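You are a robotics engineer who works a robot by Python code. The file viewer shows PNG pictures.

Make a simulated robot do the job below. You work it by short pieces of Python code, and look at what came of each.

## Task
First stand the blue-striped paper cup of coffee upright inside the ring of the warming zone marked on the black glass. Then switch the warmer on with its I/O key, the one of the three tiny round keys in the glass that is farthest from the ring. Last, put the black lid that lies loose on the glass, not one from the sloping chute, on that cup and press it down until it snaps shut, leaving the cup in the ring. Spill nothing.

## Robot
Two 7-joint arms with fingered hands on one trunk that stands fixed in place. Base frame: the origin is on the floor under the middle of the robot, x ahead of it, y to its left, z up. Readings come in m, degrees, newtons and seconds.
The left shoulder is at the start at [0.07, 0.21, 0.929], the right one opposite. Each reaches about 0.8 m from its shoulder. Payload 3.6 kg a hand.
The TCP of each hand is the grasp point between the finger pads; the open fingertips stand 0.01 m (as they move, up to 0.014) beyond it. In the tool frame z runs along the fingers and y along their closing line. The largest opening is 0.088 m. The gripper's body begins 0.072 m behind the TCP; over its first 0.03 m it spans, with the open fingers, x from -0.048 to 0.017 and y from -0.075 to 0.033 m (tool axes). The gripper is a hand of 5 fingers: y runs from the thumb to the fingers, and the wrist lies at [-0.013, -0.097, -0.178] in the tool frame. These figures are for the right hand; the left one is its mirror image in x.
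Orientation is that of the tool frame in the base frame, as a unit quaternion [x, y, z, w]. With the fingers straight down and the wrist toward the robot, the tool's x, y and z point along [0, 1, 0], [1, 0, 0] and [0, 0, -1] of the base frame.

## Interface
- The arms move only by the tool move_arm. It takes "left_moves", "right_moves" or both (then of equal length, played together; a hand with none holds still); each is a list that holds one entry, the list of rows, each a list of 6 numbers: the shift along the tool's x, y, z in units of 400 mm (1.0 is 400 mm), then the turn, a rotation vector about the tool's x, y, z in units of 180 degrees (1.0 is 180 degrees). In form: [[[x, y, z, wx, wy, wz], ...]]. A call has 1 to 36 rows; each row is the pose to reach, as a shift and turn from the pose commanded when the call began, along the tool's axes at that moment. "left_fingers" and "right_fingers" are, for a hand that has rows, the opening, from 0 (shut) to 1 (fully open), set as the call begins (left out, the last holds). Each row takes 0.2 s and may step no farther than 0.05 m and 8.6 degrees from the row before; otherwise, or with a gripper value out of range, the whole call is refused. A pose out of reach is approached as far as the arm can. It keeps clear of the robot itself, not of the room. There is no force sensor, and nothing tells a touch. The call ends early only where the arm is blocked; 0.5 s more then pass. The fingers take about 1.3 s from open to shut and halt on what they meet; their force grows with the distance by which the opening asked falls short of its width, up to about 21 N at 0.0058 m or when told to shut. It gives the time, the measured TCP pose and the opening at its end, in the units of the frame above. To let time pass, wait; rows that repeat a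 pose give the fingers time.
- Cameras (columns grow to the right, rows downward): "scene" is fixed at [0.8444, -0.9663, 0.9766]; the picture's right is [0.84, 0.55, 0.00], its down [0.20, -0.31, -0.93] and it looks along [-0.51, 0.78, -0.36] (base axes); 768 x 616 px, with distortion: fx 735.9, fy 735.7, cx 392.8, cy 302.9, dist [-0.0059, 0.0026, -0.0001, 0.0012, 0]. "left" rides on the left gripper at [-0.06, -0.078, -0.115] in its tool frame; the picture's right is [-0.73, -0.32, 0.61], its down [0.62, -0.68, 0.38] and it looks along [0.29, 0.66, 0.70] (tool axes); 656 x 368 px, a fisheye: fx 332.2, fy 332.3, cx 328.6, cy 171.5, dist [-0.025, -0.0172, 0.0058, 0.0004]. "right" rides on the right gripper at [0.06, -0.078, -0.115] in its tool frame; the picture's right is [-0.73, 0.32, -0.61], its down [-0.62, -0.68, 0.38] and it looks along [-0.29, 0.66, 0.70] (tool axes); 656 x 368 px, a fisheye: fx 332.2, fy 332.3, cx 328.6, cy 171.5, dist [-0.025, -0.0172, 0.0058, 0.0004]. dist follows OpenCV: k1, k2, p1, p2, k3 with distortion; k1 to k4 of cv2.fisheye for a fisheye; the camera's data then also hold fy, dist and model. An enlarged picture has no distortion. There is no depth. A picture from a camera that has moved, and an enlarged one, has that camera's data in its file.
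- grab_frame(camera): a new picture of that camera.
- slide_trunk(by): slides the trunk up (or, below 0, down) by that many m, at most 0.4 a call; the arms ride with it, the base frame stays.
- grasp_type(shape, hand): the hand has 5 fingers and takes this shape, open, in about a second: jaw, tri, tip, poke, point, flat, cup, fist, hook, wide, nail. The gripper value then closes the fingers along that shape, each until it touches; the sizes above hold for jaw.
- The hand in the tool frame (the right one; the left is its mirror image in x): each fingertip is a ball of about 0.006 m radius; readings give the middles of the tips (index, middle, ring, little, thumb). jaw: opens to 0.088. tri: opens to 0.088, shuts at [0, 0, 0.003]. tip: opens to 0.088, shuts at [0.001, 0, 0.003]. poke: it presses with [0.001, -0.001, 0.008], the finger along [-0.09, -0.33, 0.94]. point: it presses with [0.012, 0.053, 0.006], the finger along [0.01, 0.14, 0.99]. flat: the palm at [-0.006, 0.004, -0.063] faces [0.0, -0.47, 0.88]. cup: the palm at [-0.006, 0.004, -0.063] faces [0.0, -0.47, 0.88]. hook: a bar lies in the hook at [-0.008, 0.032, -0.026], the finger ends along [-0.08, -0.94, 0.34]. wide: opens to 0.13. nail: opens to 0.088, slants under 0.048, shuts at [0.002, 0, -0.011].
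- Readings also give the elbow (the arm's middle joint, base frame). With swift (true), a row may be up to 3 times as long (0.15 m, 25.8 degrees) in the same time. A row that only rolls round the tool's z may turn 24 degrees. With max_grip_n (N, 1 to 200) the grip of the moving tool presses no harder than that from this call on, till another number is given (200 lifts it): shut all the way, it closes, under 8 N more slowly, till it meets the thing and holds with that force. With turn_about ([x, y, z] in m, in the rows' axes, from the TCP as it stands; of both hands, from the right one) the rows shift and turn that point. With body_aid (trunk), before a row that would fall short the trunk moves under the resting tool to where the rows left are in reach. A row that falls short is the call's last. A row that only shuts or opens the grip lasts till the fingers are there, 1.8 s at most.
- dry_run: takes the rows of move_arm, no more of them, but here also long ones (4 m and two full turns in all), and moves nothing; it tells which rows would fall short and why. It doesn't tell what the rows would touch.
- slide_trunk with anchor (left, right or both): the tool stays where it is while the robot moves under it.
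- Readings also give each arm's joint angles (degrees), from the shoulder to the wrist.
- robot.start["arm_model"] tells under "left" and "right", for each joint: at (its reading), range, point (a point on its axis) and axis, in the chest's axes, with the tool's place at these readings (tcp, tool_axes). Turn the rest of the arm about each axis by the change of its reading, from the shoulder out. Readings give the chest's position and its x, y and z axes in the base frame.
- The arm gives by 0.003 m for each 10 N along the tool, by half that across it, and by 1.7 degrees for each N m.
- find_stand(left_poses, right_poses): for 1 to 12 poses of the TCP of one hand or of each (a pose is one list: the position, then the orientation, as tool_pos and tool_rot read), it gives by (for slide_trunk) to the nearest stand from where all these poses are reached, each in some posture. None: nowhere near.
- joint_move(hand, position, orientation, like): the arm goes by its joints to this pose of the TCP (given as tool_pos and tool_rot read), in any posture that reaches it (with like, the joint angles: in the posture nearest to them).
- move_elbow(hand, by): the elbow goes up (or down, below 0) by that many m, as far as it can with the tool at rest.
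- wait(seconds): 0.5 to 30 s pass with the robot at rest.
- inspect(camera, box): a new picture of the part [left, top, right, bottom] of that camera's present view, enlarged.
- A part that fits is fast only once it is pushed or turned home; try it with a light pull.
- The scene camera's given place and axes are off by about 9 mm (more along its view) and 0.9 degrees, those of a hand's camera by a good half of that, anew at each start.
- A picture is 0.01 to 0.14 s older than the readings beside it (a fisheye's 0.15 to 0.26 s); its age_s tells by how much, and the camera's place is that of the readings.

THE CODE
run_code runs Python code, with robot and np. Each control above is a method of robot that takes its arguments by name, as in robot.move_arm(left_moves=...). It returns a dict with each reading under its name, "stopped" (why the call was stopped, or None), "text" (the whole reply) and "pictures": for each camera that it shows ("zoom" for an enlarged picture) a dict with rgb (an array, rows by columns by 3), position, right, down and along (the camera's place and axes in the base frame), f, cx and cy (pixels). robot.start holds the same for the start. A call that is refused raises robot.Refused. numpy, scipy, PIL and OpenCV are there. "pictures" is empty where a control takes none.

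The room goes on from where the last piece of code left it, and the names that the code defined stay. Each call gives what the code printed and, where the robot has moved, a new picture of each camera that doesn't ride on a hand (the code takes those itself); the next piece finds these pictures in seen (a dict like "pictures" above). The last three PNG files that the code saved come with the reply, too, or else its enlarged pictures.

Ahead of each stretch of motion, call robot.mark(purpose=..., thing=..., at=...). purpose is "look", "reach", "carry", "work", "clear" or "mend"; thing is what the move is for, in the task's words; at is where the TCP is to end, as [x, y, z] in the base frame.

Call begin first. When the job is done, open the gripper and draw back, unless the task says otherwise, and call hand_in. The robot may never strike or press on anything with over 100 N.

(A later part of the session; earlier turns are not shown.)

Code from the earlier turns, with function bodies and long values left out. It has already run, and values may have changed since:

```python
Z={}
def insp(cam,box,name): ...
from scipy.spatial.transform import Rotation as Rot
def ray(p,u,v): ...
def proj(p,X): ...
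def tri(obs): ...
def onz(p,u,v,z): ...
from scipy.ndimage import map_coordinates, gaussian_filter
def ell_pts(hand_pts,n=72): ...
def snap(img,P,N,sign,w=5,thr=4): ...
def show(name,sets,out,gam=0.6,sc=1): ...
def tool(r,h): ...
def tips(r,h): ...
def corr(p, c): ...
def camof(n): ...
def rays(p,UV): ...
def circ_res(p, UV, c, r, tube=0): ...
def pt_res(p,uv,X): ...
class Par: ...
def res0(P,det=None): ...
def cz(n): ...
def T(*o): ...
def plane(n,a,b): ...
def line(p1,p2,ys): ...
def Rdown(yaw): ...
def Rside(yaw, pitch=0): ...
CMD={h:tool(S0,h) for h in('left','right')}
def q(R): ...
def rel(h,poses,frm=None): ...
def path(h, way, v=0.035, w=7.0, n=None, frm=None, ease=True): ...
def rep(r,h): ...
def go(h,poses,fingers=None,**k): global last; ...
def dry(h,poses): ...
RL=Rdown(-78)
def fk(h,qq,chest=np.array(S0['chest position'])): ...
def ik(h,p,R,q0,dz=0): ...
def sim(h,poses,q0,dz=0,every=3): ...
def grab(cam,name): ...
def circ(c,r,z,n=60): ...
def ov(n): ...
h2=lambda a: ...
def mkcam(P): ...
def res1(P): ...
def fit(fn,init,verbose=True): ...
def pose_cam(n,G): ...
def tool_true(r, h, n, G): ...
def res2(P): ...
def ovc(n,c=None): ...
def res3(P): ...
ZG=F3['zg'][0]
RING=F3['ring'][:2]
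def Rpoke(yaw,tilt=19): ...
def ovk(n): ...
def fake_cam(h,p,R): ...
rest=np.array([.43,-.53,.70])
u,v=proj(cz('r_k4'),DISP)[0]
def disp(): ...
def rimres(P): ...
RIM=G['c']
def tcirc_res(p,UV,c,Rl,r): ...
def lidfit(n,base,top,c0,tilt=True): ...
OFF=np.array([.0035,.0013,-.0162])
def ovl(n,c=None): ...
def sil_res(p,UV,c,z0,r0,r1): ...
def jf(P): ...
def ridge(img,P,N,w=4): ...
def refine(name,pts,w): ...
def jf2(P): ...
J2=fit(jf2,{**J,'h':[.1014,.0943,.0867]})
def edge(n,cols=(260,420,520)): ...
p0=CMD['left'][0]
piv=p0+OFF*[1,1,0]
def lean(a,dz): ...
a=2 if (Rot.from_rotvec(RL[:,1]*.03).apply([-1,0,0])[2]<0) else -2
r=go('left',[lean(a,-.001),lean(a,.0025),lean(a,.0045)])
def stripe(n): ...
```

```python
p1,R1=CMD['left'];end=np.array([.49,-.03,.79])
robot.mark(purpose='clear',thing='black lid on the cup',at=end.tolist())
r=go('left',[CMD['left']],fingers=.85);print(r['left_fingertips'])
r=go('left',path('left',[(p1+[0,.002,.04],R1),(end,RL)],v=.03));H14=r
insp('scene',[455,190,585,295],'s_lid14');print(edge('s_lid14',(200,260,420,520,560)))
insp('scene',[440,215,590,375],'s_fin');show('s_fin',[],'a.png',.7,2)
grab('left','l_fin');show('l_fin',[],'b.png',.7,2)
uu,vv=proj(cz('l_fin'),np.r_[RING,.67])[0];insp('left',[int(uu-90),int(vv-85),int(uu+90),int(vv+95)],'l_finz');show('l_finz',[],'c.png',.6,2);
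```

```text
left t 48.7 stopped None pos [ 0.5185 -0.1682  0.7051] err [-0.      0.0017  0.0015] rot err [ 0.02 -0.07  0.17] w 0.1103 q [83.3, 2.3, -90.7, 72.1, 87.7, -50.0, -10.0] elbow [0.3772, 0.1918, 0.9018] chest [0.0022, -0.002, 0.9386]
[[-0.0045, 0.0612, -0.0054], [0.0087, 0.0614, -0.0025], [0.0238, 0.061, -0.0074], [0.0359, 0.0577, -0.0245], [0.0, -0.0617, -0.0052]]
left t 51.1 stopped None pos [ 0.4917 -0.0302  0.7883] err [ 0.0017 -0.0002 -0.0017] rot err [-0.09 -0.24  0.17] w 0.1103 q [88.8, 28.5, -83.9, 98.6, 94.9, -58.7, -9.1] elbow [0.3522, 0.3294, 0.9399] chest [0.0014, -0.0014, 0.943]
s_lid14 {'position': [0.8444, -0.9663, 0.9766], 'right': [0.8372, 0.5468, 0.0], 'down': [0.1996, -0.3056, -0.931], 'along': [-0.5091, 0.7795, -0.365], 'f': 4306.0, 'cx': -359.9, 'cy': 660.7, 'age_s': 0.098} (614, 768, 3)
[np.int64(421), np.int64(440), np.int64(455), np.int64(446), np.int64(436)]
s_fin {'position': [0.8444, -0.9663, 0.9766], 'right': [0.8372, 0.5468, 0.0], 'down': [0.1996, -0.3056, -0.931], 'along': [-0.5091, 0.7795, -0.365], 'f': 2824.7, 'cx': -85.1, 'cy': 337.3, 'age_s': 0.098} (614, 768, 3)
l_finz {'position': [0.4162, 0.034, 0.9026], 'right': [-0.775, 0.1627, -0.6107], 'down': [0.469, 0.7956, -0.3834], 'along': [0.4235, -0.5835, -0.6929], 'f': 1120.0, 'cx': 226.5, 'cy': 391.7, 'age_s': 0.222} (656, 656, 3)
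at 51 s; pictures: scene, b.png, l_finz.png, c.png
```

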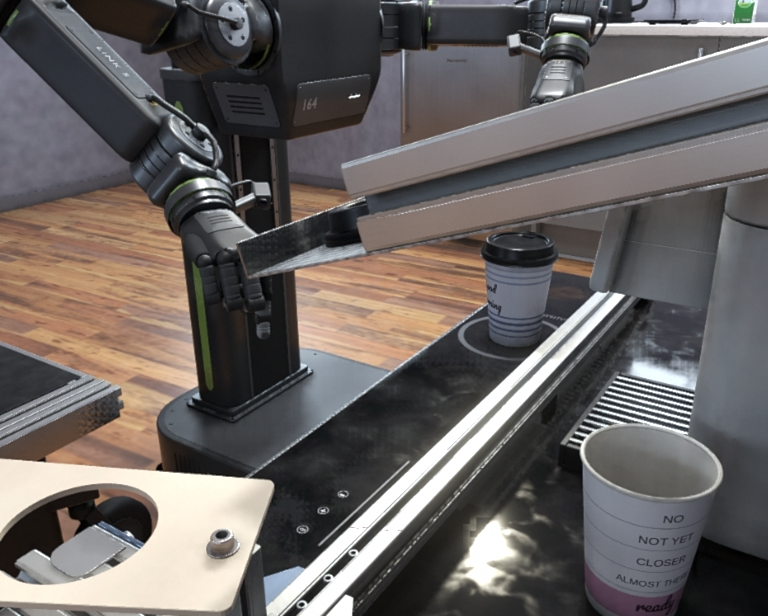

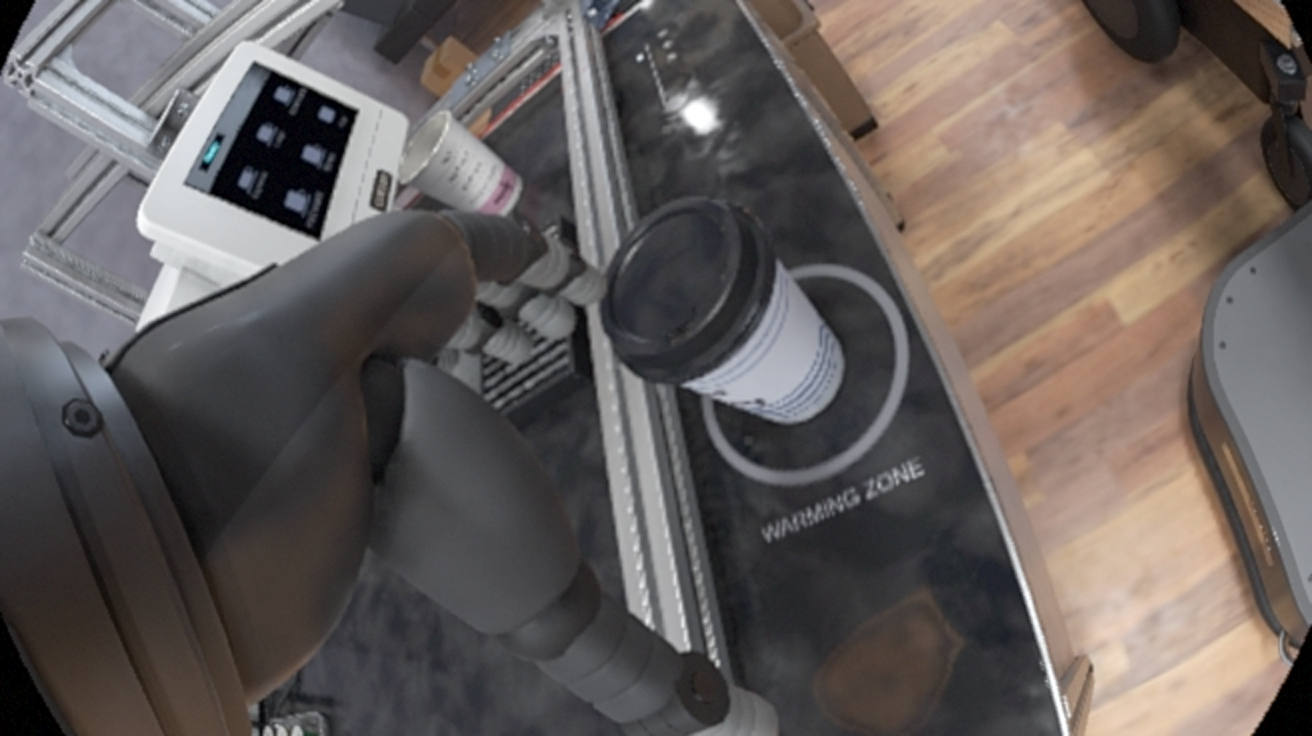

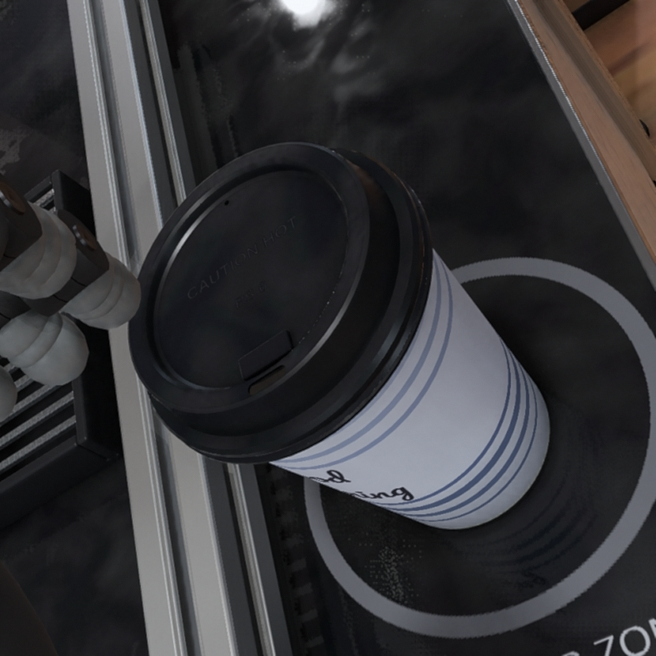

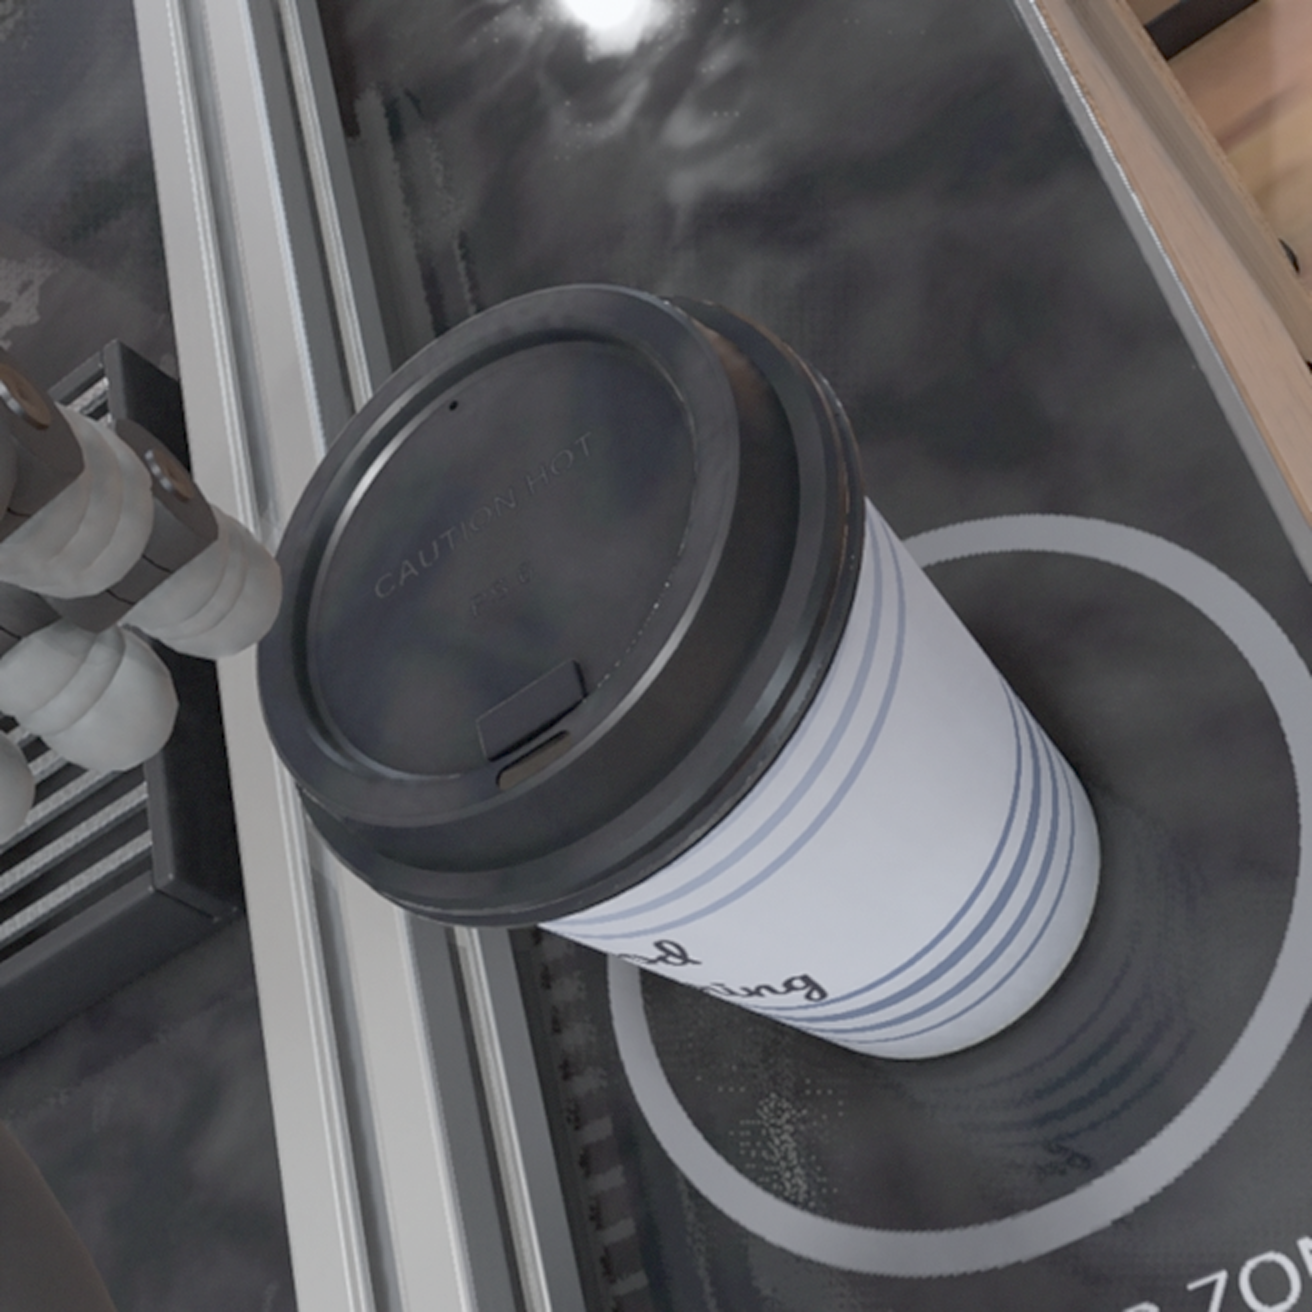

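```python
bF=h2([(850,420),(865,510),(850,620),(800,730),(720,825),(620,893),(520,925),(440,922),(370,890)])
stF=[refine('l_finz',h2(x),4) for x in([(878,590),(858,680),(815,765),(745,845),(670,898),(600,920)],[(902,610),(885,700),(840,785),(770,865),(700,915),(630,938)])]
def ff(P):
    p=cz('l_finz');Rl=Rot.from_rotvec(np.r_[P['t'],0]).as_matrix();R={}
    for i in(0,1):
        h=J2['h'][i+1];R['s%d'%i]=circ_res(p,stF[i],np.r_[P['c'][:2],P['c'][2]+h],.0312+(J2['r1'][0]-.0312)*h/.113)/.0002
    R['b']=circ_res(p,bF,P['c']+[0,0,P['h'][0]],.047)/.0002;R['z']=(P['c'][2:]-ZG)/.001;R['t']=P['t']
    return R
g=fit(ff,dict(c=np.r_[RIM[:2],ZG],h=.108,t=np.zeros(2)));print('far side lid base below rim top',.1146-g['h'][0],' near side',.1146-(J2['lid'][2]-ZG-(456-386)/4850))
insp('right',[int(u-40),int(v-30),int(u+40),int(v+50)],'r_disp4')
show('s_fin',[],'a.png',.7,2);show('s_lid14',[],'b.png',.6,2);show('r_disp4',[],'c.png',1);
```

```text
c [ 0.52   -0.1629  0.5813] [0.0003 0.0005 0.0007]
h [0.1087] [0.0003]
t [0. 0.] [1. 1.]
{'s0': (0.48, 0.7), 's1': (0.46, 0.8), 'b': (0.78, 1.4), 'z': (0.21, 0.2), 't': (0.0, 0.0)}
far side lid base below rim top 0.005856880665488076  near side 0.006907706487865442
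r_disp4 {'position': [0.352, -0.4235, 0.7797], 'right': [-0.2442, -0.6868, 0.6846], 'down': [-0.7038, -0.3602, -0.6123], 'along': [0.6671, -0.6314, -0.3954], 'f': 2447.2, 'cx': 875.1, 'cy': 17.9, 'age_s': 0.172} (656, 656, 3)
at 51 s; pictures: a.png, b.png, c.png
```

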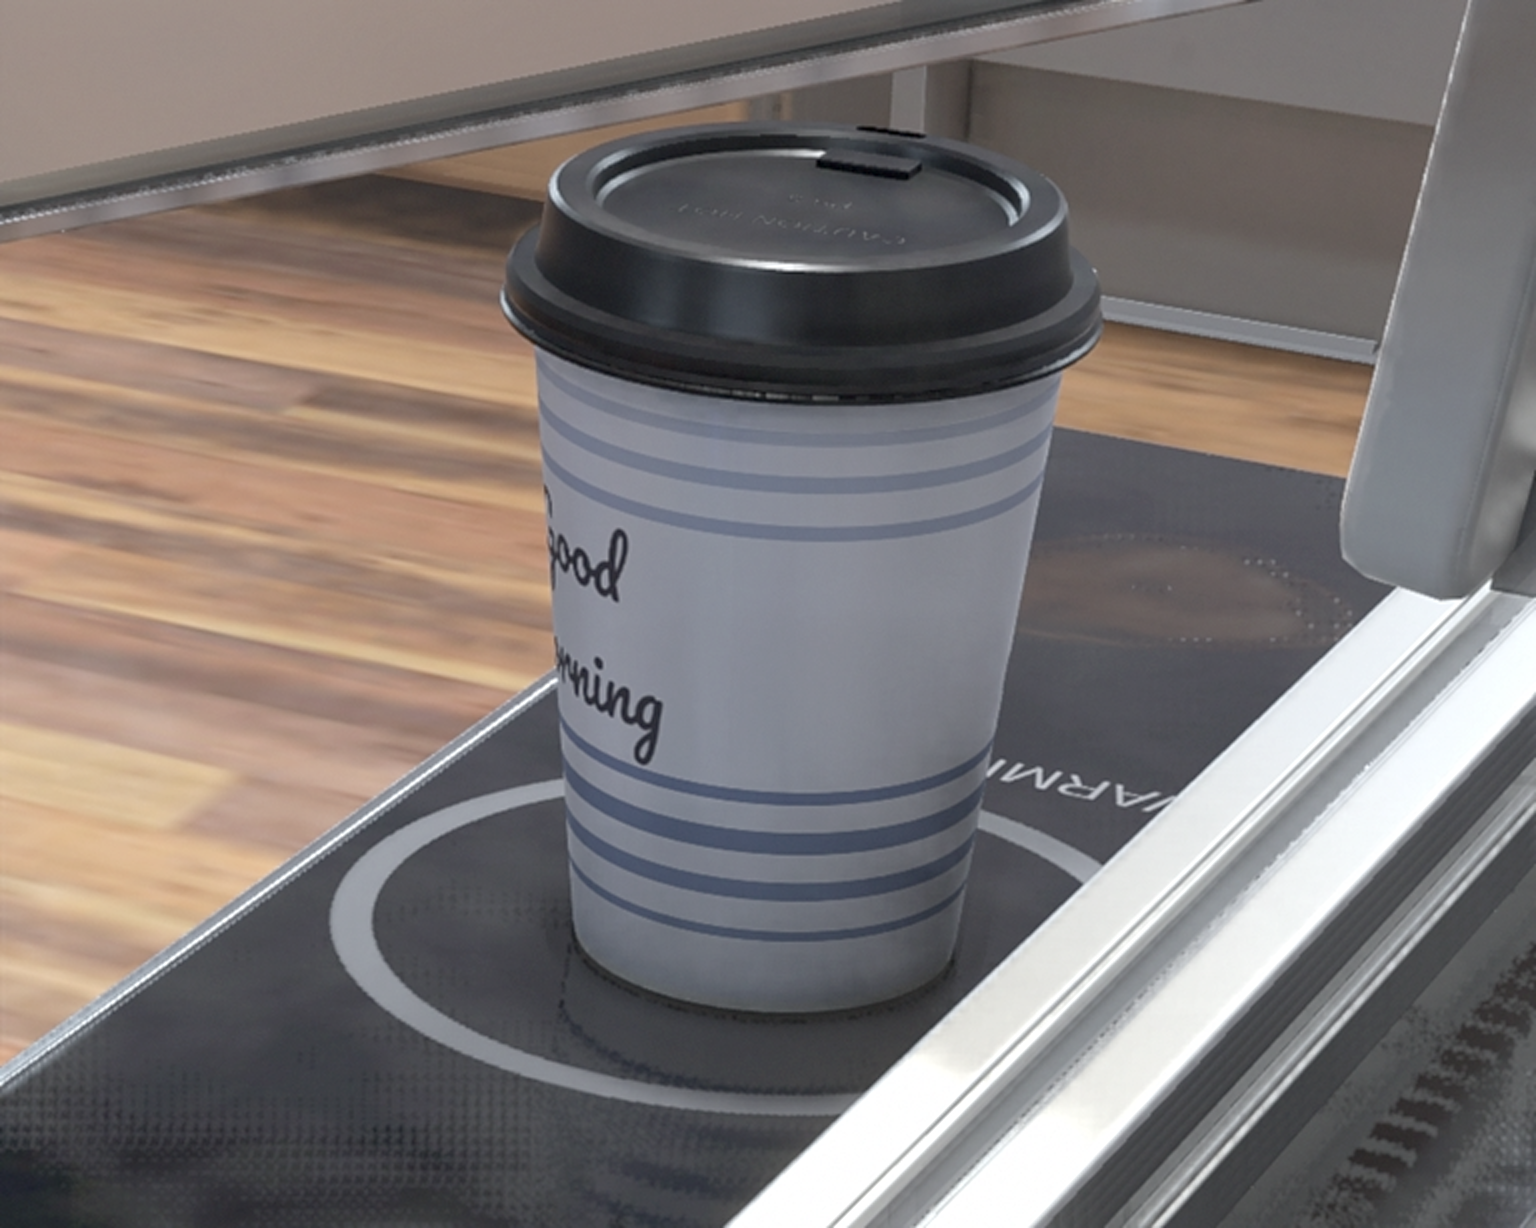

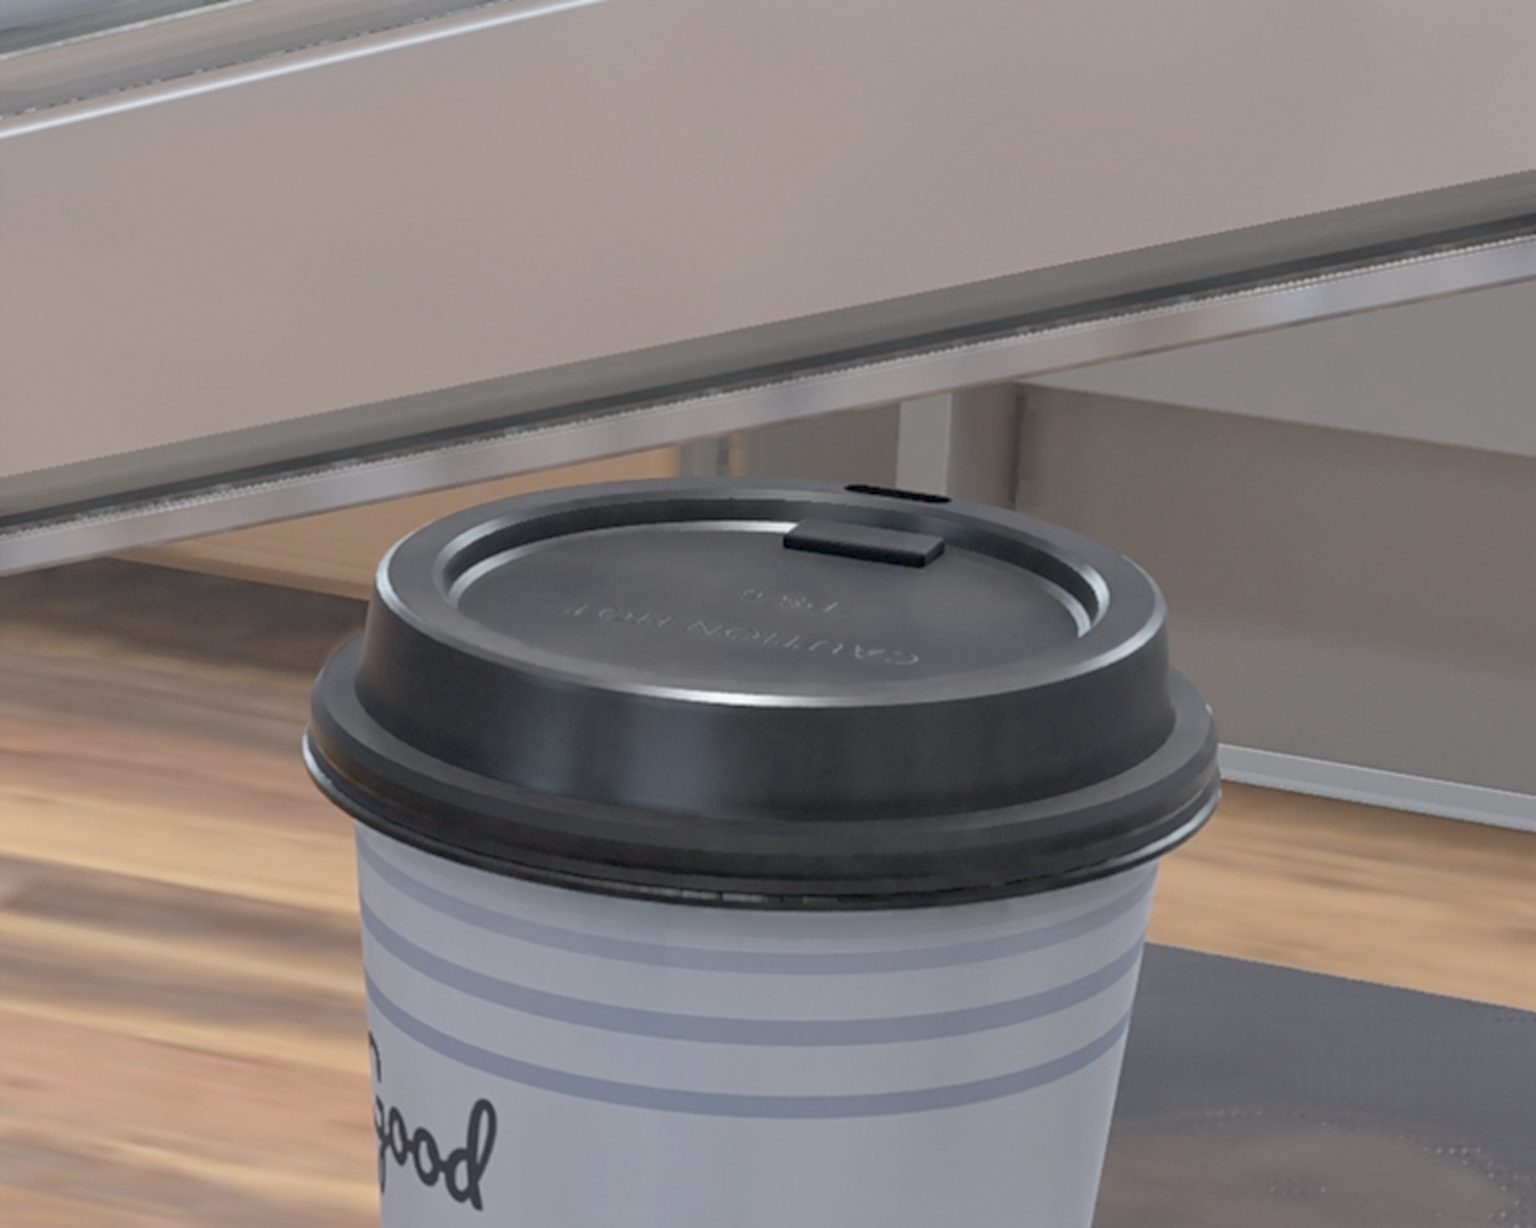

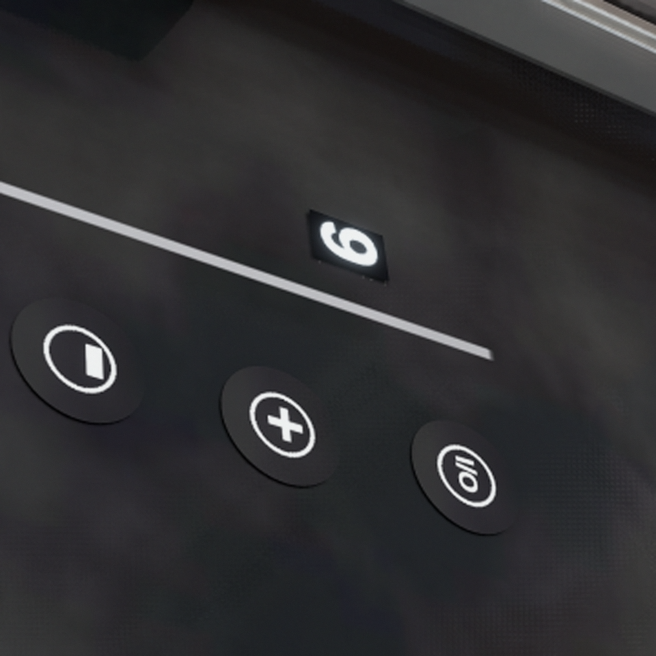

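```python
robot.mark(purpose='clear',thing='I/O key of the warmer',at=rest.tolist())
r=robot.grasp_type(shape='jaw',hand='right');print(r['clock'],r['right_grip_width'],r['left_grip_width'],r['stopped'])
insp('right',[int(u-40),int(v-30),int(u+40),int(v+50)],'r_disp5');
```

```text
52.0 0.0808 0.1103 None
r_disp5 {'position': [0.3519, -0.4234, 0.7797], 'right': [-0.244, -0.6866, 0.6848], 'down': [-0.7039, -0.3604, -0.6121], 'along': [0.6671, -0.6314, -0.3954], 'f': 2447.2, 'cx': 875.1, 'cy': 17.9, 'age_s': 0.175} (656, 656, 3)
at 52 s; pictures: scene, r_disp5.png
```

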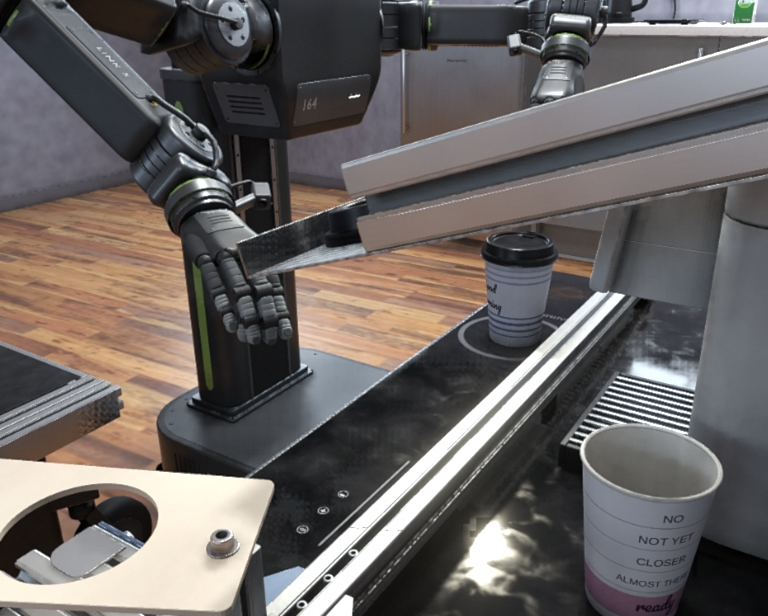

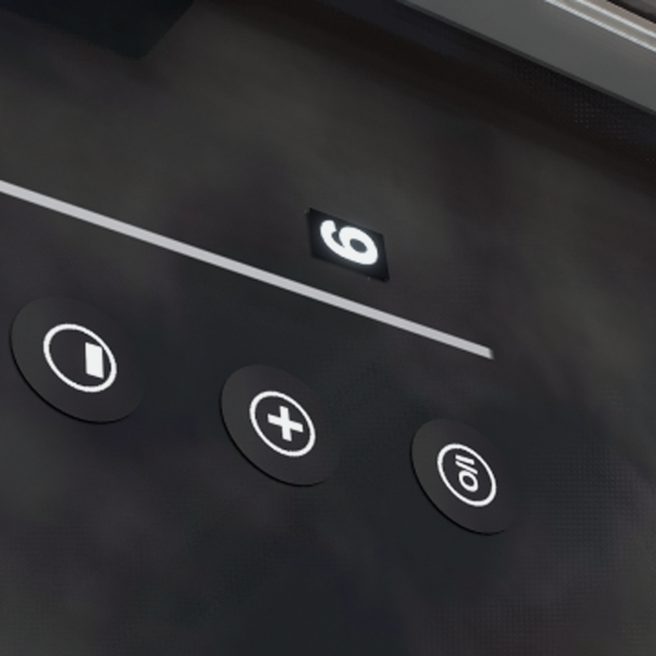

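Request:
hand_in()

```text
Handed in.
```

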